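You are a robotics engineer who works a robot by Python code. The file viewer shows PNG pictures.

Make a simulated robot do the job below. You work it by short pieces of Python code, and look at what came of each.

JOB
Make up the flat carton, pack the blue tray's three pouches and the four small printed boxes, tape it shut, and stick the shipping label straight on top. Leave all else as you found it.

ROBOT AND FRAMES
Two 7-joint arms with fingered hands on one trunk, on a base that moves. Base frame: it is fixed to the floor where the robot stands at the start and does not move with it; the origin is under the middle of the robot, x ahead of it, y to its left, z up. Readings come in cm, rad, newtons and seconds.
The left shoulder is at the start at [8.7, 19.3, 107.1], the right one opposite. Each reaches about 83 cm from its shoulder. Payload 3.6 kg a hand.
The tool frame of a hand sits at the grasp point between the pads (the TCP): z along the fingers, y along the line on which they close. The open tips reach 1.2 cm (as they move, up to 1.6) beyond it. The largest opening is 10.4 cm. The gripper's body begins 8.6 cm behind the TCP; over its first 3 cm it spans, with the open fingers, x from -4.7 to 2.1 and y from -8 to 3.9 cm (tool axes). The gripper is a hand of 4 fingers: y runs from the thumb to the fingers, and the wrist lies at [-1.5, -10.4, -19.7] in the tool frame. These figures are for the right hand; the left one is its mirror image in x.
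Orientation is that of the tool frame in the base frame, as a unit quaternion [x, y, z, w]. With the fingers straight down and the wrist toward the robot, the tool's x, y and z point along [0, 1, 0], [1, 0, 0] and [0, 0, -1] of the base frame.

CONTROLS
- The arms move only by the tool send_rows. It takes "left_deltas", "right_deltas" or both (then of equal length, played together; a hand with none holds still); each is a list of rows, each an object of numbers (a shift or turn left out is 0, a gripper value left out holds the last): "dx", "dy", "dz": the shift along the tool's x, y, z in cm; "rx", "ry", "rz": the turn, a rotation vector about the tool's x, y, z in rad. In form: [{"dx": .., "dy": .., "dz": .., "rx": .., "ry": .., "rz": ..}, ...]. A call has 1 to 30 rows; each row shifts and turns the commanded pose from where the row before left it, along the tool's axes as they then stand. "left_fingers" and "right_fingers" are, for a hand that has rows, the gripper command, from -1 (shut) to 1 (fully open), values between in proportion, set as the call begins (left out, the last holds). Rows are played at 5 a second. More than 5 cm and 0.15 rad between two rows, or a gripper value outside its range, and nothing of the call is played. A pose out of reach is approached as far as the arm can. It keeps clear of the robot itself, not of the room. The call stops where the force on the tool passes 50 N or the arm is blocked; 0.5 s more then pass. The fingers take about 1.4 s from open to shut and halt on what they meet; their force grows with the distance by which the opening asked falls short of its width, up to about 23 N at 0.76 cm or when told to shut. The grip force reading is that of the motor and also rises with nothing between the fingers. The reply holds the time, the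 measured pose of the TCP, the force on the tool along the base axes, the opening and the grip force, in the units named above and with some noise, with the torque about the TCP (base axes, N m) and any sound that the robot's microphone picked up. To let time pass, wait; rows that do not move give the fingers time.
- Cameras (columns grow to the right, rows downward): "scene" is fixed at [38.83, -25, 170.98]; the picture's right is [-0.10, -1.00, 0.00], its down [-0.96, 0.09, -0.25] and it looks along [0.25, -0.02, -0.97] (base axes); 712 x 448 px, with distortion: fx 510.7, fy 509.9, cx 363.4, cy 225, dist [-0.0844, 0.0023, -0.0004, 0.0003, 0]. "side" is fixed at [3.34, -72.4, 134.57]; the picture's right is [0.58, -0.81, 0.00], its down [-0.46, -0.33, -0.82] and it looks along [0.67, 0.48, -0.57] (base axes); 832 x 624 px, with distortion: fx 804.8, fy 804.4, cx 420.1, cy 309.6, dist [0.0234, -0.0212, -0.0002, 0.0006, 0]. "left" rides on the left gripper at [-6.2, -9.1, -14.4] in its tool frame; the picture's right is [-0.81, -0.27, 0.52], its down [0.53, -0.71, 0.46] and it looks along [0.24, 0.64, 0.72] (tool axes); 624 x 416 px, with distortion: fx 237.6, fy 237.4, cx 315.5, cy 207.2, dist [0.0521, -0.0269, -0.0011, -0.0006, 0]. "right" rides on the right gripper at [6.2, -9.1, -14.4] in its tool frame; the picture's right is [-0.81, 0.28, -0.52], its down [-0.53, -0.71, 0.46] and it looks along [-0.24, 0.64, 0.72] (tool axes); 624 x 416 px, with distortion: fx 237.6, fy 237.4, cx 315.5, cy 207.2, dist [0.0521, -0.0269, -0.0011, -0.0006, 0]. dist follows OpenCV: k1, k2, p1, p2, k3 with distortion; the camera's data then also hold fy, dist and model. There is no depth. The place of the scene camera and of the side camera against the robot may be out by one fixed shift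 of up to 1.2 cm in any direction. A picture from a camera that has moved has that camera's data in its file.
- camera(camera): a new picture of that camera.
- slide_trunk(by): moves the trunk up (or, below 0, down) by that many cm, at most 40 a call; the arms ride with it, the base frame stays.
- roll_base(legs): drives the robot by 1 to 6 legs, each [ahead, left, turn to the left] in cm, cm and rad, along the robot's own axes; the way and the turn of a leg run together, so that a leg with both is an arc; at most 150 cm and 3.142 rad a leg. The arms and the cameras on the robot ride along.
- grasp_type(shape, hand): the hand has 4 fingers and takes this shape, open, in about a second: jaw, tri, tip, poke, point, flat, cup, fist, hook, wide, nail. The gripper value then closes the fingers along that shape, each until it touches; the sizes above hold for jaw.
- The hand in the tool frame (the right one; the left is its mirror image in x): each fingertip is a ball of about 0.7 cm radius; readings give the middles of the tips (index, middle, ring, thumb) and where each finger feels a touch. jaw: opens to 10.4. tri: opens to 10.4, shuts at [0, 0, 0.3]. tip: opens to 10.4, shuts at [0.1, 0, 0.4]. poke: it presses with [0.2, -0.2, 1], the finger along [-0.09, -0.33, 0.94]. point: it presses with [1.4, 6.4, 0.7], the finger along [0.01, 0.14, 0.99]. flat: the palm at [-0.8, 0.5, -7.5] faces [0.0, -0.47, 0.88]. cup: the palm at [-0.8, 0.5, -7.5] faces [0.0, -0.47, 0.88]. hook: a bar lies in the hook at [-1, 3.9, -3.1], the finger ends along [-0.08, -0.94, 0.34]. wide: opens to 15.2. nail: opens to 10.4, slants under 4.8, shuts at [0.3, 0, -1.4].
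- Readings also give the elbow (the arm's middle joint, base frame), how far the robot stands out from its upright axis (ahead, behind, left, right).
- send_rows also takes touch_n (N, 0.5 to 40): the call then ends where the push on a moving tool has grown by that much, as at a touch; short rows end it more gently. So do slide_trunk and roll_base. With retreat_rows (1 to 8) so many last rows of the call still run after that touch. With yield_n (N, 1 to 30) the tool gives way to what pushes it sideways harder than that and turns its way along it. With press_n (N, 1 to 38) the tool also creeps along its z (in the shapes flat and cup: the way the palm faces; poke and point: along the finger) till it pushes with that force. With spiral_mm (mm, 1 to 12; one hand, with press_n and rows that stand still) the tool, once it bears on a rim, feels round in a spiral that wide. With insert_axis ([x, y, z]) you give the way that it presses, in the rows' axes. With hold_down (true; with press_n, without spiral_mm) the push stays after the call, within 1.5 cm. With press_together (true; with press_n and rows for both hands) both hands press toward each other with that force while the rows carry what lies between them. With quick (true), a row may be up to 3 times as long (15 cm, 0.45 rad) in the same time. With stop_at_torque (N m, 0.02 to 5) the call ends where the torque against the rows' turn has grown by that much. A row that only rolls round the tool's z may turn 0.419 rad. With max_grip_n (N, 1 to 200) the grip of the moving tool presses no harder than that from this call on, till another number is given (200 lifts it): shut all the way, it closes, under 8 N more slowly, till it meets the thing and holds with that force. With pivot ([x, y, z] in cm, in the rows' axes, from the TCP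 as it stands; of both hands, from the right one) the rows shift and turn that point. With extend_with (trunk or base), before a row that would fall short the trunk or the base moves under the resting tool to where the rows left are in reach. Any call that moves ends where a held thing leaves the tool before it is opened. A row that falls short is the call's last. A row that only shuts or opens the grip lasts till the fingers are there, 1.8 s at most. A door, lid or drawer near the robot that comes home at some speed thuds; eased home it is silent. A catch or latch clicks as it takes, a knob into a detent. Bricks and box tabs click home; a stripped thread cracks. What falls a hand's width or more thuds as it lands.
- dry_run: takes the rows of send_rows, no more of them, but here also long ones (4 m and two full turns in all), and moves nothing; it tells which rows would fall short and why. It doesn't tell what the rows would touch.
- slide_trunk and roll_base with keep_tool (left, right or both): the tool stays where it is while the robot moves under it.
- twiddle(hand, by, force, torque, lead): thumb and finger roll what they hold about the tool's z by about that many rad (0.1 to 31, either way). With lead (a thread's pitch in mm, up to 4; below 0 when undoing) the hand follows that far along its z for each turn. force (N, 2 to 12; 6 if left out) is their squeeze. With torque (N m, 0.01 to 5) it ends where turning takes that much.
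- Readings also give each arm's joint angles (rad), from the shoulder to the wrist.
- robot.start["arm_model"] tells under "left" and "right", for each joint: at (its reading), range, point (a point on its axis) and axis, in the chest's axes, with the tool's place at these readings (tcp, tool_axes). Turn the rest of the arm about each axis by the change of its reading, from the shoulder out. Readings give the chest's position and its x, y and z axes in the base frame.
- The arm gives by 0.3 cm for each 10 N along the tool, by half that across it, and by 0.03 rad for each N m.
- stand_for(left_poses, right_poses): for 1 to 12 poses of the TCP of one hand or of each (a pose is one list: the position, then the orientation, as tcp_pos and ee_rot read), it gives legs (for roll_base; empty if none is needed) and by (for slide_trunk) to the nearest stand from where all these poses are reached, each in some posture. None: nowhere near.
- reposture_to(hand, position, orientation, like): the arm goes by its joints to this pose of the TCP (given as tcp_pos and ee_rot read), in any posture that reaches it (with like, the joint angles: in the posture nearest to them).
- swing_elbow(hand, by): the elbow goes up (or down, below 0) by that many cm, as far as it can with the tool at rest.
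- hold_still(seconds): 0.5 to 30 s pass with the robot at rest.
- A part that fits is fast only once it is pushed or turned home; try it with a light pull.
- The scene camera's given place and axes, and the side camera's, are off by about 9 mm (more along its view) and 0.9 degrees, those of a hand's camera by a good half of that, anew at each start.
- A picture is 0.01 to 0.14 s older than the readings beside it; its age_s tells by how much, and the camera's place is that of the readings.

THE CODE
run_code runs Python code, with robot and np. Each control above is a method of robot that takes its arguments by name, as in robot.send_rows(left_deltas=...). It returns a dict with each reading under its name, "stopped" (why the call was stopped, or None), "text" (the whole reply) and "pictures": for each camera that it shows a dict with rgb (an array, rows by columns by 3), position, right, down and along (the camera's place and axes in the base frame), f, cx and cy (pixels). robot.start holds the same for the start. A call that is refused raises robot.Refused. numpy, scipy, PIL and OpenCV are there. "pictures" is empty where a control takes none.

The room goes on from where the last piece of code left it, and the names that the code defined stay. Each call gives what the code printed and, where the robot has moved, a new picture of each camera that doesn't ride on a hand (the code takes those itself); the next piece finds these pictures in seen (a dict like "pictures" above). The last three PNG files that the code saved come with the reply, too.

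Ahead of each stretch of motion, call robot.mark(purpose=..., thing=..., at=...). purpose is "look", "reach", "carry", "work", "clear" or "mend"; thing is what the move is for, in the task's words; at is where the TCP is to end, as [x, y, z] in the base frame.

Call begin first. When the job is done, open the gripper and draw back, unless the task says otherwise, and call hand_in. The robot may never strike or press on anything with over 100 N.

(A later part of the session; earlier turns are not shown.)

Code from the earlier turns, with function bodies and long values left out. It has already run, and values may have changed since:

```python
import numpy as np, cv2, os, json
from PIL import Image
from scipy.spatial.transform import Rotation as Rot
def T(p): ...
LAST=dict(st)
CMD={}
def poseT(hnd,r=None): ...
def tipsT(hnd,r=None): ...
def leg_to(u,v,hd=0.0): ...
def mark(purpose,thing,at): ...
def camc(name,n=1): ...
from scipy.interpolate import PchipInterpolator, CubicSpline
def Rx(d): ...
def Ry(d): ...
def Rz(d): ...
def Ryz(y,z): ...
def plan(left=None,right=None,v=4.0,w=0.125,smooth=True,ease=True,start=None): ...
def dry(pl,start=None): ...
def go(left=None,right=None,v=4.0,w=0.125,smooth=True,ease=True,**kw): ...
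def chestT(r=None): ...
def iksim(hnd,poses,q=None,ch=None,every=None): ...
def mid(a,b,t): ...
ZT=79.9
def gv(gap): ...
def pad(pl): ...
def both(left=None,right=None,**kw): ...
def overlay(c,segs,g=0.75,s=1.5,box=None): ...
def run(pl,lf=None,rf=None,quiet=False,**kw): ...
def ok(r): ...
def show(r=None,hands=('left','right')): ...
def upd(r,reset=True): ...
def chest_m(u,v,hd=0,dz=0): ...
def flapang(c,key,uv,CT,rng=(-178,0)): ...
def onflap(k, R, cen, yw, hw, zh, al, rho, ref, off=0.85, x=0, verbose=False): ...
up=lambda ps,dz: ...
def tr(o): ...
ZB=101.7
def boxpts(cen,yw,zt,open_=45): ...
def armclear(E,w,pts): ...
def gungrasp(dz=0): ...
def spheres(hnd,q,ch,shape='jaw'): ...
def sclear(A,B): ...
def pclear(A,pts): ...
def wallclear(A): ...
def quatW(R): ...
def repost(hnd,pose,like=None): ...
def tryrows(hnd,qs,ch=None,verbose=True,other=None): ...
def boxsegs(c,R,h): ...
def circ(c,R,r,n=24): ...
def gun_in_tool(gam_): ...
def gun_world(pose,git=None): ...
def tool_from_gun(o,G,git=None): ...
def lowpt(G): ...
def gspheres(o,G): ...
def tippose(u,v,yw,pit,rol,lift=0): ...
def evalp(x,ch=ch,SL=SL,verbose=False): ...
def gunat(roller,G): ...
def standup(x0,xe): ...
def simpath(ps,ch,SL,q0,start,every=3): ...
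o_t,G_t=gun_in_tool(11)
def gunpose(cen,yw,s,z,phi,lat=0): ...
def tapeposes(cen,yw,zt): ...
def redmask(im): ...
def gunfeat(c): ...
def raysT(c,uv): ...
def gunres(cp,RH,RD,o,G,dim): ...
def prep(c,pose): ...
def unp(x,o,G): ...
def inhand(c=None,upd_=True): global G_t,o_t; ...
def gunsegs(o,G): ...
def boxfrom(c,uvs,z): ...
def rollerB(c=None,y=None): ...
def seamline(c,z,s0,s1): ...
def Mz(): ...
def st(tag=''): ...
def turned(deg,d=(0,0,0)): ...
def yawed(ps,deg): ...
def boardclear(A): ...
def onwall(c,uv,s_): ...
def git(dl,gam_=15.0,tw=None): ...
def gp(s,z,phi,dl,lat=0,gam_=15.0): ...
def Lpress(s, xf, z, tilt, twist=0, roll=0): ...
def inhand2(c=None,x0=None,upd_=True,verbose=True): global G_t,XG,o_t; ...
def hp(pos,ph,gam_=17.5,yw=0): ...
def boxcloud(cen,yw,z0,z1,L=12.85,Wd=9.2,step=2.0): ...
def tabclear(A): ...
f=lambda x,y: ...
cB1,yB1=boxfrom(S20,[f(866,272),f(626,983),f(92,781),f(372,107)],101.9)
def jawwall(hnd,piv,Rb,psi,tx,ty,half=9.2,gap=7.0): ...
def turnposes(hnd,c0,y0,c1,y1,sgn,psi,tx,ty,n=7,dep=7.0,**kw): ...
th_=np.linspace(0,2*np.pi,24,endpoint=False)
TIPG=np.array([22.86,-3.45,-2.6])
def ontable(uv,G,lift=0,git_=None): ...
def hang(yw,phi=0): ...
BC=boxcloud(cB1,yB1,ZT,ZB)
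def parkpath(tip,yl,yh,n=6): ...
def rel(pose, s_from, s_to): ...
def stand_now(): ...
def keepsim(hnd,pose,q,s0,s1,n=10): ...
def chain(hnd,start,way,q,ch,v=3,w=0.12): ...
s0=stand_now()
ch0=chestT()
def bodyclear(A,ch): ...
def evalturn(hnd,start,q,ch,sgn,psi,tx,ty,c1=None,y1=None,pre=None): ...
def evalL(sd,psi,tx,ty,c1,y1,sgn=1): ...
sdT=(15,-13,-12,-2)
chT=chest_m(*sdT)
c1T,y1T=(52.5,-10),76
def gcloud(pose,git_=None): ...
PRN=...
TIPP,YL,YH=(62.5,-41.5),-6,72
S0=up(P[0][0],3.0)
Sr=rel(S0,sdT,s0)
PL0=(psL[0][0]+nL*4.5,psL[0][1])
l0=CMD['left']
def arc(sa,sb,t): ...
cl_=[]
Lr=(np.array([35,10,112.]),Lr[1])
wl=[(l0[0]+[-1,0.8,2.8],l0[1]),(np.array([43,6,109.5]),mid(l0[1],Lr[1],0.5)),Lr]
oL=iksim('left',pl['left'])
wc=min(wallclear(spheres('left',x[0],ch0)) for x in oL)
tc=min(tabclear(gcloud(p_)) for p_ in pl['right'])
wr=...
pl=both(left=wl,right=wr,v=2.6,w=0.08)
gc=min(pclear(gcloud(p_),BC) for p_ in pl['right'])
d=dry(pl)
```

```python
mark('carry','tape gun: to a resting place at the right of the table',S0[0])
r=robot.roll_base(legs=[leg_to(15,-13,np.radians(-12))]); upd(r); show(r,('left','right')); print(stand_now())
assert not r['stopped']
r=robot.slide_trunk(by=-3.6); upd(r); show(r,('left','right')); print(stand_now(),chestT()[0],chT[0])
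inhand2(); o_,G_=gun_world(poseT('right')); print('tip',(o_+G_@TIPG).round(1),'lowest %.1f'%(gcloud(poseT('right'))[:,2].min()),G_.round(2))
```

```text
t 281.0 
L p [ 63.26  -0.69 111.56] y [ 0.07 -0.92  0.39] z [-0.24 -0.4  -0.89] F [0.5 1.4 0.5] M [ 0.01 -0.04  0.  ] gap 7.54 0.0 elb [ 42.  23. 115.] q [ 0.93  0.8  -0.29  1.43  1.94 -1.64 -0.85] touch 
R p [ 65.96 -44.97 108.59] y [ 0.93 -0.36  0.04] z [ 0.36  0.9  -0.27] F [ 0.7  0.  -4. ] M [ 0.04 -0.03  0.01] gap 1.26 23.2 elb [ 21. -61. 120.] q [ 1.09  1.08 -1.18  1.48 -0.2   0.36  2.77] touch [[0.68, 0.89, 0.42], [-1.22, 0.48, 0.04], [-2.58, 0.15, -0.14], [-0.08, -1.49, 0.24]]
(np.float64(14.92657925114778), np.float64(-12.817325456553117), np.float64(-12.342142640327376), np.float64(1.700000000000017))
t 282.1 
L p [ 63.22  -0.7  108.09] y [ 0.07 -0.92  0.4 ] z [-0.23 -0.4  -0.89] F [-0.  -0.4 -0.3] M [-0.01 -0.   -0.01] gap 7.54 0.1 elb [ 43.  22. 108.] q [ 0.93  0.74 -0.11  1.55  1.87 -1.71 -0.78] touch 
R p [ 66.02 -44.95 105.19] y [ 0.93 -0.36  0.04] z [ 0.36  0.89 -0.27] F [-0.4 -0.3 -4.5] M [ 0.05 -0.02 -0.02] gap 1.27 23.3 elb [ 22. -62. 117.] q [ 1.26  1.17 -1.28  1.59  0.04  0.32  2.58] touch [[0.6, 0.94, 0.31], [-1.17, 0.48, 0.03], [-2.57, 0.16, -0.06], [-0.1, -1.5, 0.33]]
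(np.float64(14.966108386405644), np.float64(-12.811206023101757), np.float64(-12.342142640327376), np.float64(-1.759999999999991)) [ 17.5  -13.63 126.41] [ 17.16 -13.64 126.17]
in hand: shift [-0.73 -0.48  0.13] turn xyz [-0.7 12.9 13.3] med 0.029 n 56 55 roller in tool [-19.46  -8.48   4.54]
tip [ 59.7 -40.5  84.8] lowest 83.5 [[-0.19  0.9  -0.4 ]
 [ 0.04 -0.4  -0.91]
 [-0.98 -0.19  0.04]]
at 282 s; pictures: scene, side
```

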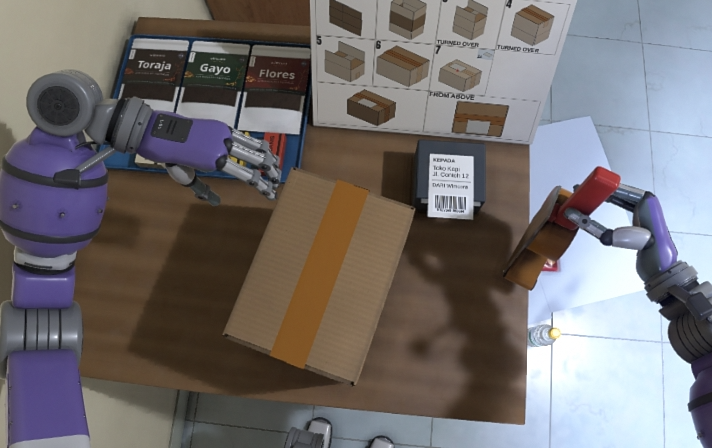

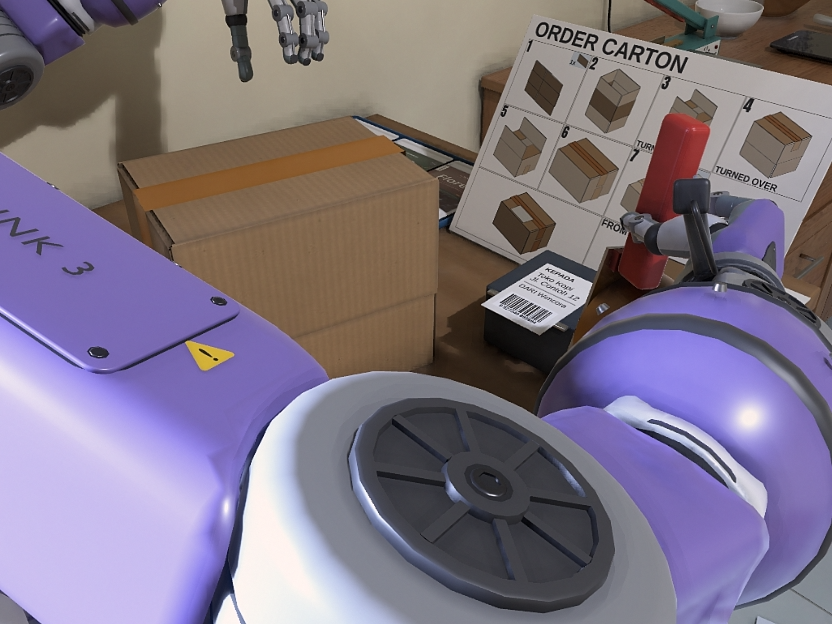

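```python
gI=(o_t,G_t); Gn=gun_world(poseT('right'))[1]; Gl=Rz(YL); ch=chestT()
TIPP=(62.3,-41.3)
ts=[0.1,0.22,0.4,0.6,0.8,1.0]; lifts=[1.6,0.1,0,0,0,0.05]; tps=[(61,-40.9)]+[TIPP]*5
P=[ontable(tp,mid(Gn,Gl,t),l,gI) for t,l,tp in zip(ts,lifts,tps)]
pl=plan(right=[p[0] for p in P],v=2.2,w=0.09); o=iksim('right',pl['right'],every=4); print(len(pl['right']),P[-1][0][0],P[-1][1])
print('prn',min(pclear(gcloud(p_),PRN) for p_ in pl['right']),'box',min(pclear(spheres('right',x[0],ch),BC) for x in o),'low',np.round([gcloud(p_)[:,2].min() for p_ in pl['right']],1))
d=dry(pl); assert 'every row is in reach' in d['text']
mark('carry','tape gun: lay it down at the right of the table',P[-1][0][0])
r=run(pl); st(); inhand2(); o_,G_=gun_world(poseT('right')); print('handle',o_.round(2),'tip',(o_+G_@TIPG).round(1),Rot.from_matrix(G_).as_euler('ZYX',degrees=True).round(1))
```

```text
r 0 [ 1.26  1.15 -1.28  1.59  0.02  0.34  2.55] err 0.0 elb [ 22. -62. 117.] wr [ 49. -59. 108.]
r 4 [ 1.3   1.08 -1.32  1.56 -0.14  0.46  2.4 ] err 0.0 elb [ 24. -61. 117.] wr [ 52. -57. 108.]
r 8 [ 1.33  1.07 -1.37  1.65 -0.32  0.51  2.26] err 0.0 elb [ 25. -61. 117.] wr [ 51. -54. 108.]
r 12 [ 1.37  1.1  -1.46  1.8  -0.52  0.53  2.15] err 0.0 elb [ 24. -62. 118.] wr [ 49. -50. 109.]
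r 16 [ 1.4   1.12 -1.56  1.92 -0.77  0.54  2.05] err 0.0 elb [ 24. -62. 118.] wr [ 47. -48. 108.]
r 20 [ 1.42  1.14 -1.68  2.01 -1.05  0.55  1.95] err 0.0 elb [ 23. -62. 118.] wr [ 44. -46. 106.]
r 24 [ 1.42  1.14 -1.8   2.06 -1.37  0.55  1.88] err 0.0 elb [ 23. -62. 118.] wr [ 41. -45. 104.]
r 27 [ 1.41  1.16 -1.86  2.05 -1.56  0.55  1.81] err 0.0 elb [ 22. -62. 118.] wr [ 40. -45. 102.]
28 [ 41.4  -35.44  82.23] [ 39.93 -35.48  82.55]
prn 1.4720488880956797 box 3.5402902428434926 low [83.1 82.3 81.6 81.1 80.6 80.2 79.9 79.8 79.8 79.8 79.9 80.  80.  79.9 79.9 79.9 79.9 79.9 79.9 79.9 79.9 79.9 79.9 80.  80.  80.  80.  80. ]
every row is in reach
t 288.1 
R p [ 41.4  -35.46  82.45] y [-0.13  0.99 -0.04] z [ 0.23 -0.01 -0.97] F [1.6 0.  1.6] M [ 0.06 -0.01 -0.06] gap 1.26 23.3 elb [ 22. -62. 118.] q [ 1.43  1.16 -1.89  2.06 -1.55  0.55  1.81] touch [[0.6, 0.84, 0.31], [-1.11, 0.58, 0.12], [-2.61, 0.1, -0.11], [-0.14, -1.64, 0.3]]
 t 288.1 FR(x,s,z) [ 0.52 -1.53  1.6 ] M about gz -6 FL [0.  0.2 0.1] touch [[0.6, 0.84, 0.31], [-1.11, 0.58, 0.12], [-2.61, 0.1, -0.11], [-0.14, -1.64, 0.3]] []
in hand: shift [-0.76 -0.8  -0.07] turn xyz [-0.7 13.2 11.5] med 0.023 n 53 52 roller in tool [-19.72  -8.17   4.43]
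handle [ 39.94 -35.89  83.  ] tip [ 62.5 -40.9  80.4] [-4.   0.1 -0.3]
at 288 s; pictures: scene, side
```

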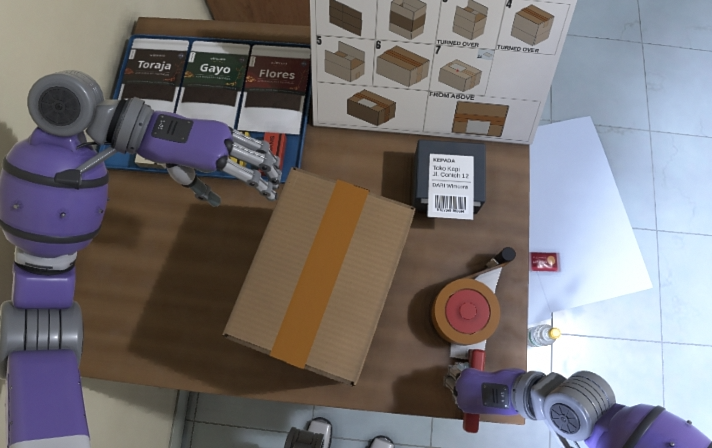

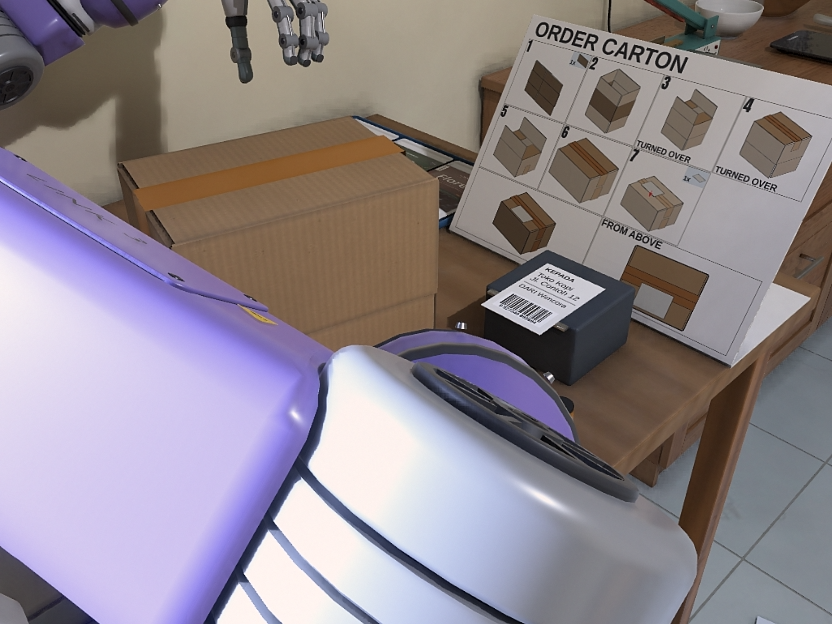

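```python
oP,GP=gun_world(poseT('right')); oP=oP.copy(); oP[2]=82.5; GP=Rz(-4.0)
gg=[[x,y,1.7] for x in np.linspace(-6.4,6.4,9) for y in(-1.1,1.1)]+[[12.38+r_*np.cos(a),2.65+r_*np.sin(a),2.7] for r_ in(0,2.7,5.35) for a in th_[::2]]+[[22.86,-3.45,2.6],[21.7,-0.9,2.6],[19,-3,2.5]]
GUNC=oP+np.array(gg)@GP.T; OBS=np.vstack([GUNC,PRN])
def jw(hnd,piv,Rb,psi,tx,ty,half=9.2,gap=5.0):
    sg=1 if hnd=='left' else -1
    R=Rb@Rx(psi)@Ryz([0,-1,0],[-sg,0,0])@Rx(tx)@Ry(ty*sg)
    h=gap/2+0.75; tp=np.array([[-0.6*sg,h,0.38],[1.1*sg,h,0.38],[2.75*sg,h+.1,0],[0,-h,0.28]])
    n=Rb@[sg,0,0]; c=np.array([0.6*sg,h,0.38]); p=piv+n*half-R@c; p=p+n*(0.7+half-((p-piv+tp@R.T)@n).min())
    return p,R
def boxpath(t,dep,c1,y1):
    z=np.interp(t,[0,0.08,0.2,0.35,0.55,0.7,0.85,0.93,1],[101.7-dep,98.3,101,101.3,98,96.3,93.8,91,ZT+dep+0.3]); c=np.array(cB1)+(np.array(c1)-cB1)*t
    return np.r_[c,z],Rz(yB1+(y1-yB1)*t)@Rx(180*t)
def tposes(hnd,psi,tx0,tx1,ty0,ty1,dep,c1,y1,ts,half=9.2):
    return [jw(hnd,*boxpath(t,dep,c1,y1),psi,tx0+(tx1-tx0)*t,ty0+(ty1-ty0)*t,half) for t in ts]
TS=np.linspace(0,1,13); ch=chestT(); qR=np.array(LAST['right_joint angles']); qL=np.array(LAST['left_joint angles'])
def ev(hnd,par,dep,c1,y1):
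    ps=tposes(hnd,*par,dep,c1,y1,TS); n=Rz(yB1)@[1 if hnd=='left' else -1,0,0]; P0_=(ps[0][0]+n*3+[0,0,1],ps[0][1])
    pre=[up(CMD['right'],6)] if hnd=='right' else []
    A=chain(hnd,CMD[hnd],pre+[P0_],qR if hnd=='right' else qL,ch,5,0.2)
    if A['err']>0.3: return None
    B=chain(hnd,P0_,ps,A['q'],ch,5,0.2); S=[spheres(hnd,x,ch) for x in B['Q']]
    return dict(A=A,B=B,wall=min(wallclear(x) for x in S),tab=min(tabclear(x) for x in S),obs=[pclear(x,OBS) for x in S])
for par in [(200,20,20,0,0),(195,15,30,0,0),(205,8,35,0,0),(215,5,35,0,0),(195,15,30,8,-8),(195,15,30,-8,8),(205,8,30,8,-8),(205,8,30,-8,8)]:
    e=ev('right',par,7,c1T,y1T); print(par,'err %.1f m %.2f q6 %.2f tab %.1f'%(e['B']['err'],e['B']['m'],e['B']['q6'],e['tab']),'obs start %.1f end %.1f min %.1f'%(e['obs'][1],e['obs'][-1],min(e['obs'])),'wr',e['B']['o'][1][3].round(0),e['B']['o'][-1][3].round(0))
for par in [(-38,25,25,2,2),(-38,18,28,2,2),(-30,20,30,0,0),(-45,15,30,0,0),(-30,25,25,6,-6),(-30,25,25,-6,6)]:
    e=ev('left',par,7,c1T,y1T); print(par,'err %.1f m %.2f wall %.1f tab %.1f'%(e['B']['err'],e['B']['m'],e['wall'],e['tab']),'Awall %.1f'%min(wallclear(spheres('left',x,ch)) for x in e['A']['Q']),e['A']['q'].round(1),e['B']['q'].round(1))
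```

```text
(200, 20, 20, 0, 0) err 0.0 m 0.68 q6 0.62 tab 2.9 obs start 0.4 end -0.6 min -0.7 wr [ 52. -45.  95.] [ 39. -41.  88.]
(195, 15, 30, 0, 0) err 0.0 m 0.57 q6 0.74 tab 1.3 obs start 0.2 end -2.3 min -2.3 wr [ 53. -45.  95.] [ 42. -43.  87.]
(205, 8, 35, 0, 0) err 0.0 m 0.45 q6 0.73 tab 0.7 obs start -1.0 end -2.7 min -2.7 wr [ 55. -44.  92.] [ 44. -43.  86.]
(215, 5, 35, 0, 0) err 0.0 m 0.33 q6 0.69 tab 0.8 obs start -1.4 end -2.9 min -2.9 wr [ 55. -44.  90.] [ 44. -43.  86.]
(195, 15, 30, 8, -8) err 0.0 m 0.58 q6 0.85 tab -1.4 obs start -0.9 end -3.4 min -3.4 wr [ 52. -45.  92.] [ 42. -42.  84.]
(195, 15, 30, -8, 8) err 0.0 m 0.55 q6 0.61 tab 3.5 obs start 1.8 end -1.1 min -1.1 wr [ 54. -45.  97.] [ 43. -43.  90.]
(205, 8, 30, 8, -8) err 0.0 m 0.39 q6 0.80 tab -0.8 obs start -0.8 end -3.0 min -3.0 wr [ 54. -44.  90.] [ 41. -42.  85.]
(205, 8, 30, -8, 8) err 0.0 m 0.49 q6 0.58 tab 3.0 obs start 0.1 end -1.2 min -1.2 wr [ 57. -45.  94.] [ 43. -43.  90.]
(-38, 25, 25, 2, 2) err 0.0 m 0.27 wall 1.6 tab 2.4 Awall 6.6 [ 0.5  0.7 -0.1  1.1  2.3 -1.7 -0.9] [ 0.8  0.8 -0.9  0.9  2.5 -1.7  1.9]
(-38, 18, 28, 2, 2) err 0.0 m 0.26 wall 1.8 tab 1.9 Awall 6.7 [ 0.4  0.6  0.1  1.1  2.3 -1.7 -0.9] [ 0.8  0.8 -0.8  0.9  2.5 -1.7  1.9]
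(-30, 20, 30, 0, 0) err 0.0 m 0.30 wall 1.9 tab 0.9 Awall 6.6 [ 0.5  0.6  0.   1.1  2.3 -1.7 -0.7] [ 0.7  0.8 -0.8  0.9  2.5 -1.7  2. ]
(-45, 15, 30, 0, 0) err 0.0 m 0.31 wall 1.1 tab 2.3 Awall 7.2 [ 0.5  0.6  0.   1.   2.4 -1.7 -1. ] [ 0.7  0.8 -0.8  1.   2.5 -1.7  1.8]
(-30, 25, 25, 6, -6) err 0.0 m 0.38 wall 2.0 tab 2.9 Awall 6.3 [ 0.5  0.7  0.   1.2  2.2 -1.7 -0.7] [ 0.7  0.9 -0.8  1.1  2.4 -1.6  2.2]
(-30, 25, 25, -6, 6) err 0.0 m 0.13 wall 1.4 tab 0.5 Awall 7.0 [ 0.6  0.7 -0.3  0.9  2.5 -1.8 -0.8] [ 0.9  0.7 -1.   0.7  2.5 -1.9  1.9]
at 288 s; pictures: none, as the robot has not moved
```

```python
for dep in (7,8):
  for par in [(215,28,8,0,0),(215,25,8,-6,6),(225,28,10,-6,6),(210,25,10,-8,8),(220,25,15,-8,8),(230,28,15,-4,8),(215,22,12,-10,10)]:
    e=ev('right',par,dep,(52.5,-9.5),y1T); print(dep,par,'err %.1f m %.2f q6 %.2f tab %.1f'%(e['B']['err'],e['B']['m'],e['B']['q6'],e['tab']),'obs start %.1f end %.1f min %.1f'%(e['obs'][1],e['obs'][-1],min(e['obs'])),'wr',e['B']['o'][1][3].round(0),e['B']['o'][-1][3].round(0),e['B']['q'].round(1))
  for par in [(-35,25,25,6,-6),(-38,22,22,8,-8),(-35,25,22,6,-2)]:
    e=ev('left',par,dep,(52.5,-9.5),y1T); print(dep,par,'err %.1f m %.2f wall %.1f tab %.1f'%(e['B']['err'],e['B']['m'],e['wall'],e['tab']),e['A']['q'].round(1),e['B']['q'].round(1),[round(wallclear(spheres('left',x,ch)),1) for x in e['B']['Q'][::3]])
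```

```text
7 (215, 28, 8, 0, 0) err 0.0 m 0.54 q6 0.23 tab 2.9 obs start 2.4 end 2.2 min 1.3 wr [ 49. -45.  95.] [ 36. -38.  93.] [ 0.9  0.9 -1.6  1.9  1.2  0.2  1.6]
7 (215, 25, 8, -6, 6) err 0.0 m 0.49 q6 0.11 tab 3.2 obs start 2.8 end 2.3 min 1.3 wr [ 51. -45.  96.] [ 37. -38.  94.] [ 0.9  0.9 -1.6  2.   1.2  0.1  1.6]
7 (225, 28, 10, -6, 6) err 0.0 m 0.48 q6 0.15 tab 2.9 obs start 4.0 end 2.0 min 2.0 wr [ 50. -45.  96.] [ 39. -39.  95.] [ 1.2  0.9 -1.9  1.9  1.   0.2  2. ]
7 (210, 25, 10, -8, 8) err 0.0 m 0.52 q6 0.18 tab 3.4 obs start 2.9 end 2.0 min 1.8 wr [ 51. -45.  97.] [ 37. -39.  94.] [ 1.   0.9 -1.7  1.9  1.1  0.2  1.7]
7 (220, 25, 15, -8, 8) err 0.0 m 0.53 q6 0.29 tab 3.0 obs start 3.4 end 1.1 min 1.1 wr [ 51. -45.  96.] [ 40. -40.  94.] [ 1.3  0.9 -2.   1.8  0.8  0.3  2.2]
7 (230, 28, 15, -4, 8) err 0.0 m 0.44 q6 0.27 tab 2.7 obs start 4.0 end 1.2 min 1.2 wr [ 49. -45.  95.] [ 41. -41.  95.] [ 1.4  0.9 -2.1  1.8  0.8  0.3  2.4]
7 (215, 22, 12, -10, 10) err 0.0 m 0.49 q6 0.19 tab 3.3 obs start 2.5 end 1.8 min 1.6 wr [ 53. -45.  96.] [ 39. -40.  95.] [ 1.2  0.9 -1.9  1.9  1.   0.2  1.9]
7 (-35, 25, 25, 6, -6) err 0.0 m 0.37 wall 1.8 tab 3.3 [ 0.5  0.7  0.   1.2  2.3 -1.7 -0.8] [ 0.7  0.9 -0.8  1.1  2.4 -1.6  2.1] [np.float64(8.2), np.float64(6.0), np.float64(3.1), np.float64(2.1), np.float64(1.9), np.float64(3.5)]
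7 (-38, 22, 22, 8, -8) err 0.0 m 0.39 wall 1.4 tab 3.4 [ 0.4  0.6  0.1  1.2  2.2 -1.7 -0.9] [ 0.7  0.9 -0.7  1.1  2.4 -1.6  2.1] [np.float64(8.2), np.float64(6.7), np.float64(3.4), np.float64(2.0), np.float64(1.4), np.float64(2.3), np.float64(5.6)]
7 (-35, 25, 22, 6, -2) err 0.0 m 0.29 wall 1.9 tab 3.1 [ 0.5  0.7  0.   1.2  2.3 -1.7 -0.8] [ 0.8  0.8 -0.8  1.   2.4 -1.7  2. ] [np.float64(8.2), np.float64(5.8), np.float64(2.7), np.float64(1.9), np.float64(2.2), np.float64(4.5)]
8 (215, 28, 8, 0, 0) err 0.0 m 0.54 q6 0.20 tab 3.8 obs start 2.1 end 2.8 min 0.5 wr [ 49. -45.  95.] [ 36. -38.  94.] [ 0.9  0.9 -1.5  2.   1.2  0.2  1.6]
8 (215, 25, 8, -6, 6) err 0.0 m 0.49 q6 0.07 tab 4.2 obs start 2.4 end 2.8 min 0.7 wr [ 51. -45.  95.] [ 37. -38.  95.] [ 0.9  1.  -1.5  2.   1.3  0.1  1.5]
8 (225, 28, 10, -6, 6) err 0.0 m 0.48 q6 0.13 tab 3.9 obs start 3.7 end 2.8 min 2.0 wr [ 50. -45.  96.] [ 39. -39.  96.] [ 1.2  0.9 -1.8  2.   1.1  0.1  2. ]
8 (210, 25, 10, -8, 8) err 0.0 m 0.52 q6 0.15 tab 4.4 obs start 2.6 end 2.8 min 1.0 wr [ 51. -45.  96.] [ 37. -39.  95.] [ 1.   1.  -1.6  2.   1.1  0.1  1.6]
8 (220, 25, 15, -8, 8) err 0.0 m 0.53 q6 0.29 tab 4.0 obs start 3.0 end 2.0 min 1.2 wr [ 51. -45.  95.] [ 40. -40.  95.] [ 1.3  0.9 -2.   1.9  0.8  0.3  2.2]
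8 (230, 28, 15, -4, 8) err 0.0 m 0.44 q6 0.27 tab 3.7 obs start 3.7 end 2.1 min 1.6 wr [ 49. -45.  95.] [ 41. -41.  96.] [ 1.5  0.9 -2.1  1.9  0.8  0.3  2.4]
8 (215, 22, 12, -10, 10) err 0.0 m 0.50 q6 0.18 tab 4.3 obs start 2.2 end 2.7 min 0.8 wr [ 53. -45.  96.] [ 39. -40.  96.] [ 1.2  0.9 -1.8  1.9  1.   0.2  1.9]
8 (-35, 25, 25, 6, -6) err 0.0 m 0.36 wall 1.8 tab 4.3 [ 0.5  0.6 -0.   1.1  2.3 -1.7 -0.9] [ 0.7  0.9 -0.8  1.1  2.5 -1.6  2.1] [np.float64(8.3), np.float64(5.8), np.float64(2.9), np.float64(2.0), np.float64(1.8), np.float64(3.4)]
8 (-38, 22, 22, 8, -8) err 0.0 m 0.38 wall 1.4 tab 4.4 [ 0.4  0.6  0.1  1.2  2.2 -1.7 -0.9] [ 0.7  0.9 -0.7  1.2  2.4 -1.6  2.1] [np.float64(8.3), np.float64(6.6), np.float64(3.3), np.float64(1.9), np.float64(1.4), np.float64(2.2), np.float64(5.0)]
8 (-35, 25, 22, 6, -2) err 0.0 m 0.30 wall 1.8 tab 4.1 [ 0.5  0.6 -0.   1.1  2.3 -1.7 -0.9] [ 0.8  0.9 -0.8  1.   2.4 -1.7  2. ] [np.float64(8.2), np.float64(5.7), np.float64(2.6), np.float64(1.8), np.float64(2.2), np.float64(4.5)]
at 288 s; pictures: none, as the robot has not moved
```

```python
DEP=7.5; c1T,y1T=(52.5,-9.5),75
def boxpath(t,dep,c1,y1):
    z=float(PchipInterpolator([0,0.08,0.2,0.35,0.55,0.7,0.85,0.93,1],[101.7-dep,98.0,100.5,100.3,97.5,96.6,94.6,91.6,ZT+dep+0.8])(t)); c=np.array(cB1)+(np.array(c1)-cB1)*t+[0,-2.0*np.sin(np.pi*t)**2]
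    return np.r_[c,z],Rz(yB1+(y1-yB1)*t)@Rx(180*t)
PAR={'left':(-35,24,24,5,-5),'right':(225,27,12,-5,5)}
def boxcorners(piv,Rb,dep): return piv+np.array([[x,s,z] for x in(-9.2,9.2) for s in(-12.85,12.85) for z in(dep+0.3,dep-21.8)])@Rb.T
print('low',np.round([boxcorners(*boxpath(t,DEP,c1T,y1T),DEP)[:,2].min()-ZT for t in np.linspace(0,1,26)],1))
PRE={}; 
for h in PAR:
    p0=tposes(h,*PAR[h],DEP,c1T,y1T,[0])[0]; PRE[h]=(p0[0]+Rz(yB1)@[1.5 if h=='left' else -1.5,0,0],p0[1])
CMD['right']=poseT('right'); r0=CMD['right']; l0=CMD['left']
wr=[up(r0,4.5),(np.array([44.5,-31.5,93.]),mid(r0[1],PRE['right'][1],0.3)),(PRE['right'][0]+[-1,-3,0.8],mid(r0[1],PRE['right'][1],0.8)),PRE['right']]
wl=[(np.array([61.5,3.5,104.]),mid(l0[1],PRE['left'][1],0.35)),(PRE['left'][0]+[0.5,2.2,2.5],mid(l0[1],PRE['left'][1],0.8)),PRE['left']]
pr=[r0]*3+plan(right=wr,v=2.6,w=0.11)['right']; pl=pad({'right':pr,'left':plan(left=wl,v=1.5,w=0.06)['left']}); print(len(pr))
oL=iksim('left',pl['left'],every=6); oR=iksim('right',pl['right'],every=4)
def tipcloud(h,pose,gap=5.0):
    sg=1 if h=='left' else -1; hh=gap/2+0.75; return np.c_[pose[0]+np.array([[-0.6*sg,hh,0.38],[1.1*sg,hh,0.38],[2.75*sg,hh+.1,0],[0,-hh,0.28]])@pose[1].T,np.full(4,0.7)]
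print('R box',np.round([min(pclear(spheres('right',x[0],ch)[:11],BC),pclear(tipcloud('right',p_),BC)) for x,p_ in zip(oR,pl['right'])],1))
print('R gun',np.round([pclear(spheres('right',x[0],ch),GUNC) for x in oR],1))
print('L box',np.round([min(pclear(spheres('left',x[0],ch)[:11],BC),pclear(tipcloud('left',p_,7),BC)) for x,p_ in zip(oL,pl['left'])],1),'wall',min(wallclear(spheres('left',x[0],ch)) for x in oL))
dry(pl);
```

```text
low [0.  0.7 1.1 1.3 1.5 1.5 1.4 1.5 2.  2.6 3.3 4.  4.9 4.6 3.4 2.6 2.1 1.8 1.7 1.6 1.7 1.9 1.8 1.4 1.  0.5]
17
l 0 [ 0.93  0.77 -0.13  1.53  1.91 -1.69 -0.79] err 0.0 elb [ 43.  23. 109.] wr [ 69.  18. 120.]
l 6 [ 0.71  0.82 -0.08  1.36  2.15 -1.66 -0.85] err 0.0 elb [ 38.  25. 107.] wr [ 67.  24. 110.]
l 12 [ 0.48  0.74 -0.03  1.24  2.26 -1.66 -0.9 ] err 0.0 elb [ 34.  24. 103.] wr [62. 26. 98.]
l 16 [ 0.46  0.65 -0.06  1.14  2.31 -1.64 -0.88] err 0.0 elb [ 33.  22. 101.] wr [61. 24. 92.]
r 0 [ 1.43  1.16 -1.88  2.06 -1.55  0.55  1.81] err 0.0 elb [ 22. -62. 118.] wr [ 40. -45. 102.]
r 4 [ 1.5   1.21 -1.86  2.15 -1.55  0.62  1.86] err 0.0 elb [ 21. -63. 120.] wr [ 40. -45. 106.]
r 8 [ 1.48  1.26 -1.71  2.15 -1.02  0.59  1.36] err 0.0 elb [ 20. -63. 120.] wr [ 41. -47. 109.]
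r 12 [ 1.17  1.05 -1.43  1.77 -0.42  0.79  0.62] err 0.0 elb [ 24. -61. 114.] wr [ 47. -48. 102.]
r 16 [ 1.    0.81 -1.3   1.45 -0.23  1.09  0.27] err 0.0 elb [ 26. -56. 108.] wr [ 50. -46.  94.]
R box [13.  13.  13.  13.  13.  12.7 11.6 10.2  8.6  7.8  6.7  5.7  4.9  4.2  3.1  2.1  1.7]
R gun [0.9 0.9 0.9 1.6 3.5 4.6 5.3 6.2 5.8 5.1 4.7 4.3 3.8 3.3 2.9 2.3 2.3]
L box [6.6 6.2 5.8 5.4 5.  4.4 3.8 3.4 3.  3.  2.9 2.8 2.9 2.9 2.4 1.5 1.1] wall 5.518717349916131
every row is in reach
at 288 s; pictures: scene, side
```

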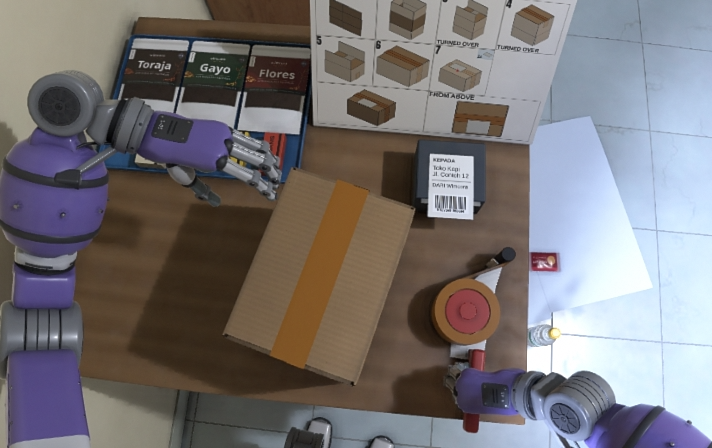

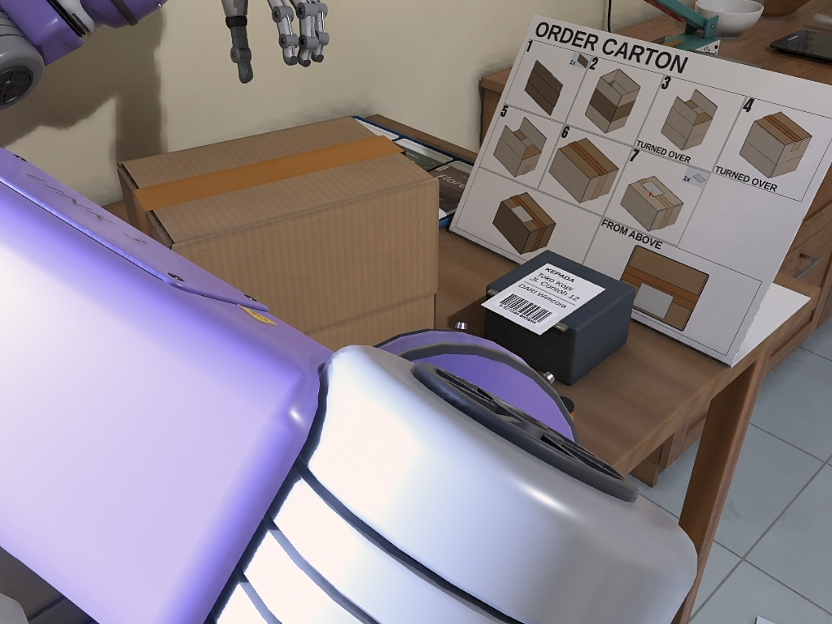

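```python
mark('reach','carton: take it by both long walls to turn it upright',PRE['right'][0])
r=run(pl,lf=gv(5),rf=gv(5))
print(LAST['left_fingertips'],LAST['right_fingertips'])
for h in PAR: print(h,((tipsT(h)-[cB1[0],cB1[1],ZB])@Rz(yB1)).round(2).tolist())
# the turn, checked beforehand
TS2=np.linspace(0,1,26)
def turnplan(hl,hr): return {'left':tposes('left',*PAR['left'],DEP,c1T,y1T,TS2,hl),'right':tposes('right',*PAR['right'],DEP,c1T,y1T,TS2,hr)}
tp=turnplan(8.8,8.8); dry(tp)
for h in PAR: o=iksim(h,tp[h],every=5); print(min(wallclear(spheres(h,x[0],ch)) for x in o))
```

```text
t 292.4 
R p [ 52.88 -24.53  91.71] y [-0.48  0.61  0.64] z [ 0.49  0.78 -0.38] F [ 0.1  0.3 -0.5] M [-0.    0.01 -0.03] gap 4.91 0.0 elb [ 26. -56. 107.] q [ 0.98  0.8  -1.27  1.45 -0.24  1.09  0.28] touch 
L p [55.9   2.11 92.96] y [ 0.61 -0.6   0.52] z [-0.52 -0.8  -0.3 ] F [-0.6  0.7  0. ] M [-0.02  0.01 -0.01] gap 4.98 0.0 elb [ 33.  20. 100.] q [ 0.46  0.57  0.08  1.15  2.17 -1.71 -0.82] touch 
[[-0.58, 3.2, 0.48], [1.13, 3.18, 0.41], [2.68, 3.25, 0.08], [0.05, -3.27, 0.31]] [[0.64, 3.21, 0.44], [-1.07, 3.11, 0.46], [-2.68, 3.31, 0.0], [0.05, -3.27, 0.29]]
left [[11.27, 0.97, -6.76], [11.47, -0.06, -8.11], [11.86, -1.13, -9.22], [14.12, 5.39, -10.57]]
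right [[-11.6, 0.95, -8.54], [-11.5, -0.38, -7.47], [-11.7, -1.32, -6.08], [-14.64, -3.47, -12.22]]
every row is in reach
l 0 [ 0.43  0.54  0.07  1.21  2.17 -1.66 -0.81] err 0.0 elb [ 32.  20. 100.] wr [60. 22. 92.]
l 5 [ 0.33  0.73  0.04  1.54  2.25 -1.45  0.  ] err 0.0 elb [ 31.  25. 103.] wr [ 59.  22. 101.]
l 10 [ 0.34  0.87 -0.11  1.6   2.3  -1.36  0.6 ] err 0.0 elb [ 31.  27. 105.] wr [ 59.  21. 102.]
l 15 [ 0.41  0.96 -0.29  1.54  2.34 -1.37  1.14] err 0.0 elb [ 33.  28. 107.] wr [ 60.  21. 101.]
l 20 [ 0.53  1.01 -0.47  1.45  2.4  -1.47  1.69] err 0.0 elb [ 35.  29. 109.] wr [ 61.  22. 100.]
l 25 [ 0.7   0.87 -0.7   1.08  2.37 -1.67  2.11] err 0.0 elb [ 38.  25. 107.] wr [63. 22. 93.]
2.753985168583931
r 0 [ 0.99  0.77 -1.28  1.46 -0.25  1.05  0.29] err 0.0 elb [ 27. -55. 107.] wr [ 50. -45.  94.]
r 5 [ 1.02  0.86 -1.32  1.63 -0.    0.97  0.76] err 0.0 elb [ 25. -57. 109.] wr [ 48. -44.  97.]
r 10 [ 0.95  0.92 -1.38  1.71  0.24  0.87  1.09] err 0.0 elb [ 23. -58. 109.] wr [ 44. -44.  94.]
r 15 [ 0.89  0.97 -1.43  1.83  0.49  0.65  1.37] err 0.0 elb [ 21. -59. 109.] wr [ 39. -42.  94.]
r 20 [ 0.89  1.02 -1.45  2.03  0.78  0.3   1.65] err 0.0 elb [ 20. -60. 110.] wr [ 37. -40.  97.]
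r 25 [ 1.17  0.94 -1.79  1.94  0.94  0.17  2.12] err 0.0 elb [ 25. -59. 111.] wr [ 38. -39.  95.]
55.70231098019485
at 292 s; pictures: scene, side
```

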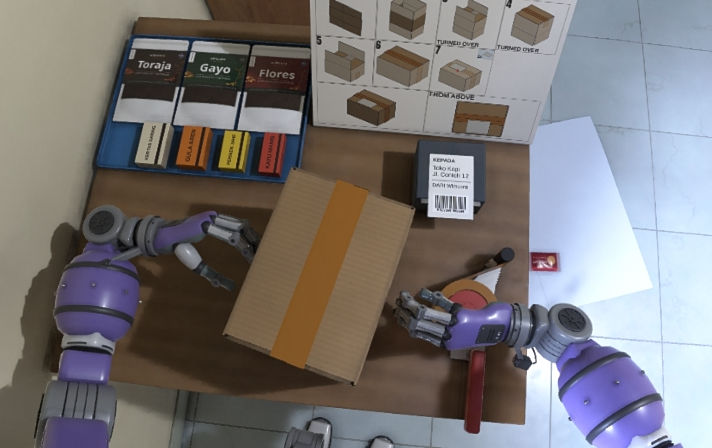

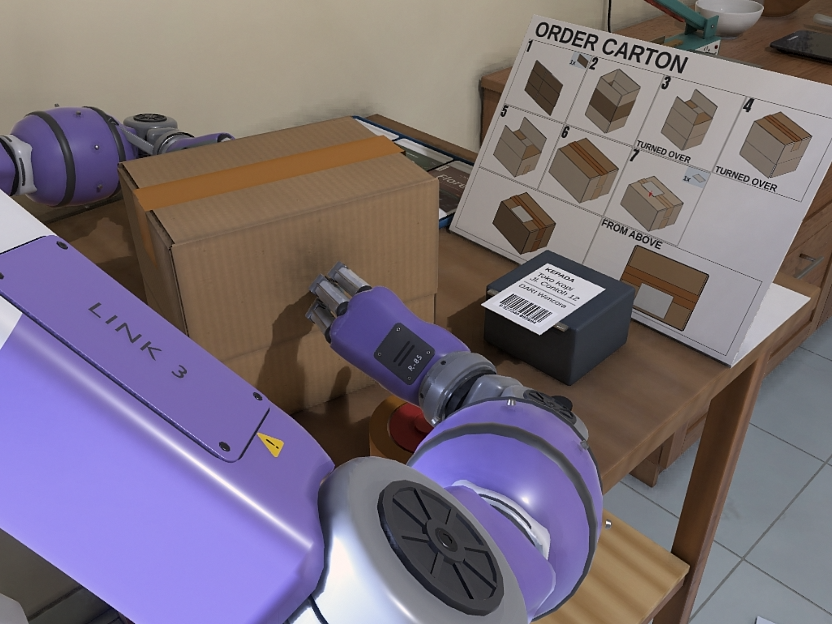

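```python
tp=turnplan(8.65,8.65)
mark('reach','carton: take it by both long walls to turn it upright',tp['right'][0][0])
r=go(left=[tp['left'][0]],right=[tp['right'][0]],v=0.6)
for h in PAR: print(h,(T(LAST[h+'_force'])@Rz(yB1)).round(1),((tipsT(h)-[cB1[0],cB1[1],ZB])@Rz(yB1)).round(2).tolist())
```

```text
off right [-0.42 -0.39 -0.21] 0.012
t 293.9 
L p [55.61  0.61 93.19] y [ 0.62 -0.59  0.52] z [-0.51 -0.81 -0.3 ] F [ 4.3 12.2  3.8] M [-0.35  0.06  0.17] gap 4.84 0.0 elb [ 32.  20. 100.] q [ 0.43  0.54  0.09  1.2   2.17 -1.67 -0.8 ] touch [[-1.07, 2.77, 1.19], None, None, None]
R p [ 53.15 -22.88  91.68] y [-0.48  0.6   0.64] z [ 0.49  0.79 -0.38] F [ -3.1 -10.1   2.7] M [ 0.31 -0.06  0.15] gap 4.88 0.0 elb [ 26. -55. 107.] q [ 0.98  0.77 -1.28  1.45 -0.25  1.06  0.29] touch [[0.14, 3.11, 1.13], [-1.28, 3.47, 0.77], [-3.17, 3.19, 0.79], None]
left [12.9 -0.8  3.8] [[10.04, 1.12, -6.72], [10.0, -0.2, -7.87], [10.4, -1.27, -8.97], [12.57, 5.28, -10.35]]
right [-10.6   0.3   2.7] [[-10.18, 1.05, -8.57], [-10.1, -0.29, -7.51], [-10.09, -1.25, -6.17], [-12.96, -3.29, -12.25]]
at 294 s; pictures: scene, side
```

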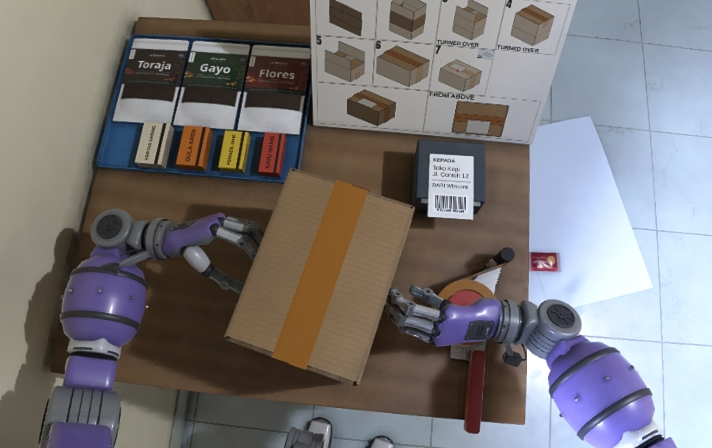

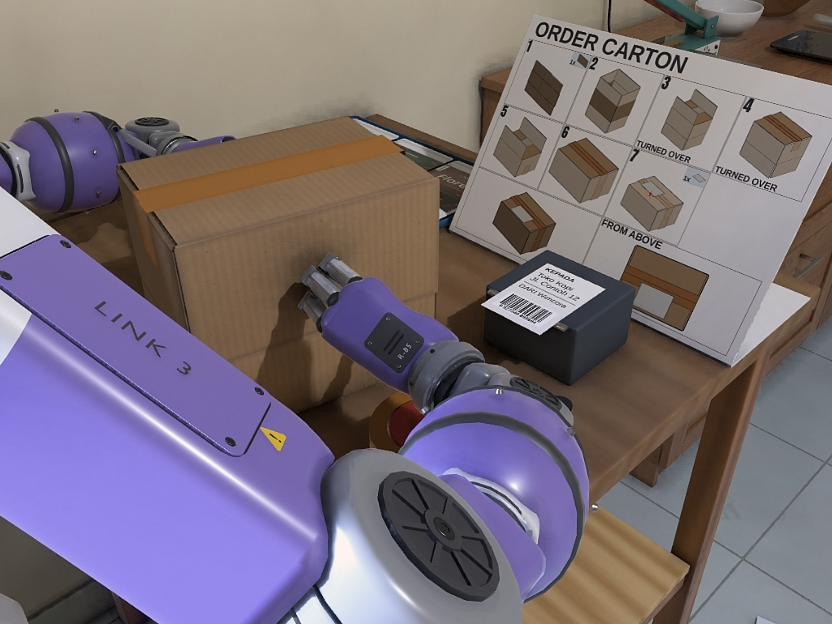

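```python
tp=turnplan(8.68,8.68)
mark('carry','carton: turn it over, taped side down',tp['right'][-1][0])
r=ok(go(left=tp['left'][1:11],right=tp['right'][1:11],v=2.0,w=0.11))
piv,Rb=boxpath(TS2[10],DEP,c1T,y1T)
for h in PAR: print(h,(T(LAST[h+'_force'])@Rz(yB1)).round(1),((tipsT(h)-piv)@Rb).round(2).tolist())
def bsegs(piv,Rb): return boxsegs(piv+Rb@[0,0,DEP-10.8],Rb,np.array([9.2,12.75,11.0]))
Image.fromarray(np.hstack([overlay(camc('scene',2),bsegs(piv,Rb),box=(120,60,520,448)),overlay(camc('side',2),bsegs(piv,Rb),box=(50,20,550,408))])).save('a.png')
```

```text
off left [ 0.45  0.67 -0.12] 0.027
  off right [-0.15 -0.59 -0.23] 0.017
t 297.0 
L p [ 55.65  -0.52 101.93] y [ 0.61 -0.57 -0.55] z [-0.55 -0.81  0.22] F [ 6.5 16.9  0.3] M [ 0.17 -0.02  0.51] gap 4.96 0.1 elb [ 31.  28. 106.] q [ 0.32  0.89 -0.1   1.6   2.31 -1.34  0.59] touch [[-0.88, 3.32, 1.2], None, None, None]
R p [ 49.27 -22.98  97.33] y [0.51 0.22 0.83] z [ 0.08  0.95 -0.3 ] F [ -6.9 -16.3  -1.9] M [ 0.4  -0.13 -0.12] gap 4.9 0.1 elb [ 23. -58. 109.] q [ 0.94  0.92 -1.38  1.7   0.26  0.89  1.08] touch [[0.83, 3.42, 1.2], [-0.99, 3.22, 1.23], None, None]
left [18.  -1.7  0.3] [[10.22, 0.55, 1.14], [10.23, -0.46, -0.22], [10.52, -1.52, -1.37], [12.8, 4.98, -2.78]]
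right [-17.6   2.2  -1.9] [[-9.99, 0.67, -0.96], [-9.94, -0.4, 0.4], [-10.44, -1.67, 1.58], [-12.39, -4.03, -4.83]]
at 297 s; pictures: scene, side, a.png
```

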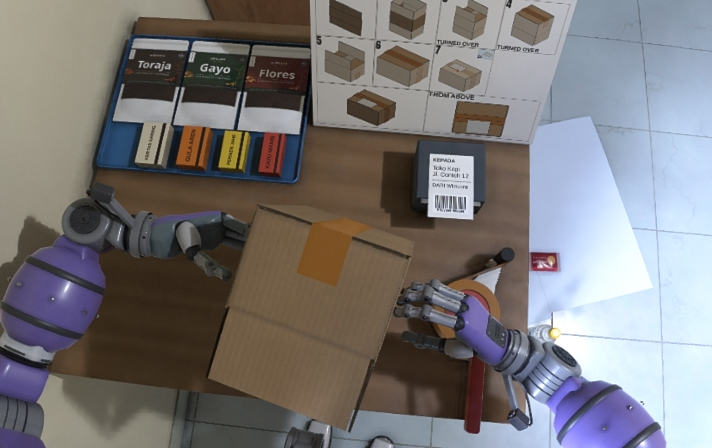

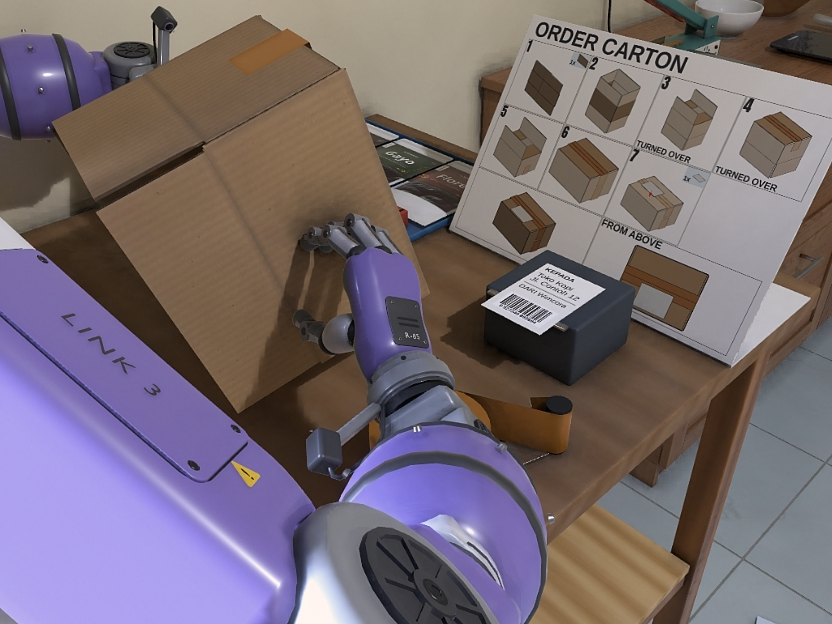

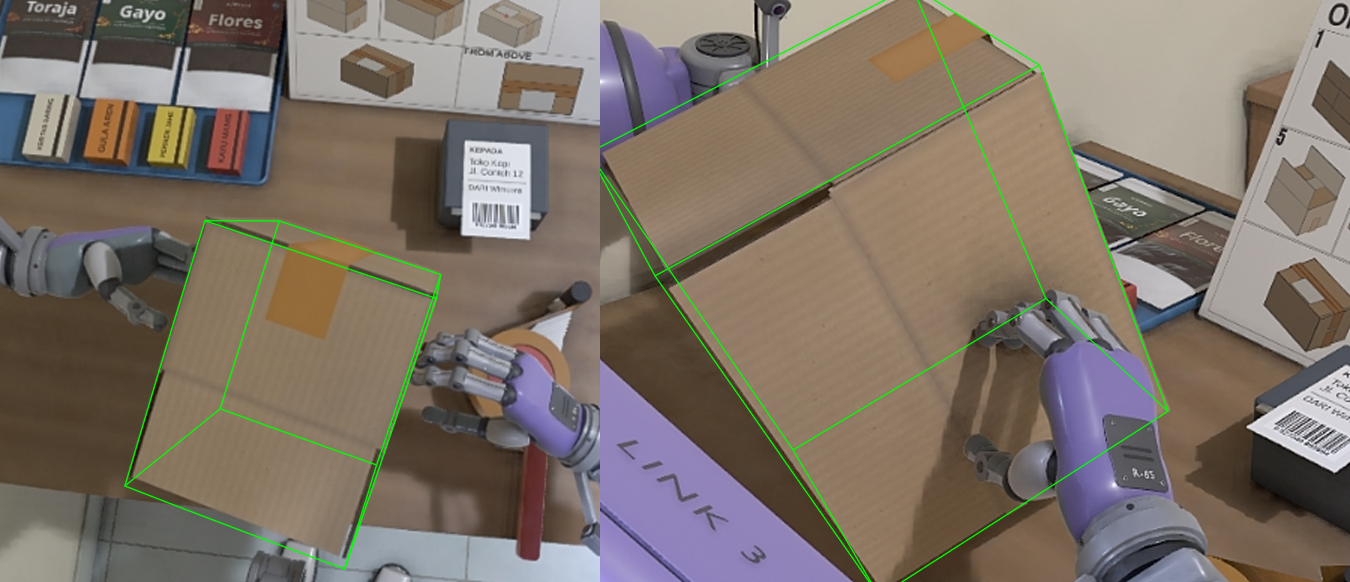

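```python
tp=turnplan(8.88,8.88)
pl=plan(left=tp['left'][11:],right=tp['right'][11:],v=2.0,w=0.11); d=dry(pl); assert 'every row is in reach' in d['text']
r=ok(run(pl))
piv,Rb=boxpath(1,DEP,c1T,y1T)
for h in PAR: print(h,(T(LAST[h+'_force'])@Rz(y1T)).round(1),((tipsT(h)-piv)@Rb).round(2).tolist())
Image.fromarray(np.hstack([overlay(camc('scene',2),bsegs(piv,Rb),box=(120,60,520,448)),overlay(camc('side',2),bsegs(piv,Rb),box=(50,60,550,448))])).save('a.png')
```

```text
every row is in reach
  off left [-0.26  0.56 -0.28] 0.012
  off right [-0.11 -0.5  -0.34] 0.011
t 301.4 
L p [57.7   1.33 89.06] y [-0.83 -0.19 -0.52] z [ 0.13 -0.98  0.15] F [ 1.4 10.1 -0.4] M [ 0.17 -0.06 -0.23] gap 4.99 0.0 elb [ 38.  25. 107.] q [ 0.7   0.87 -0.68  1.07  2.35 -1.69  2.12] touch [[-0.11, 3.39, 1.12], [1.51, 3.02, 1.23], None, None]
R p [ 47.93 -19.86  90.51] y [ 0.72  0.01 -0.69] z [0.06 0.99 0.08] F [-0.6 -9.8  2.9] M [-0.08 -0.06 -0.33] gap 4.95 0.1 elb [ 25. -59. 111.] q [ 1.15  0.95 -1.78  1.94  0.92  0.17  2.13] touch [[1.04, 3.27, 1.2], None, None, None]
left [10.1  1.3 -0.4] [[10.22, 0.27, 1.34], [10.08, -0.64, -0.21], [10.22, -1.65, -1.42], [12.82, 4.77, -2.66]]
right [-9.6 -2.   2.9] [[-10.09, 0.81, -0.75], [-10.36, -0.32, 0.74], [-10.85, -1.36, 1.91], [-11.55, -4.02, -4.64]]
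at 302 s; pictures: scene, side, a.png
```

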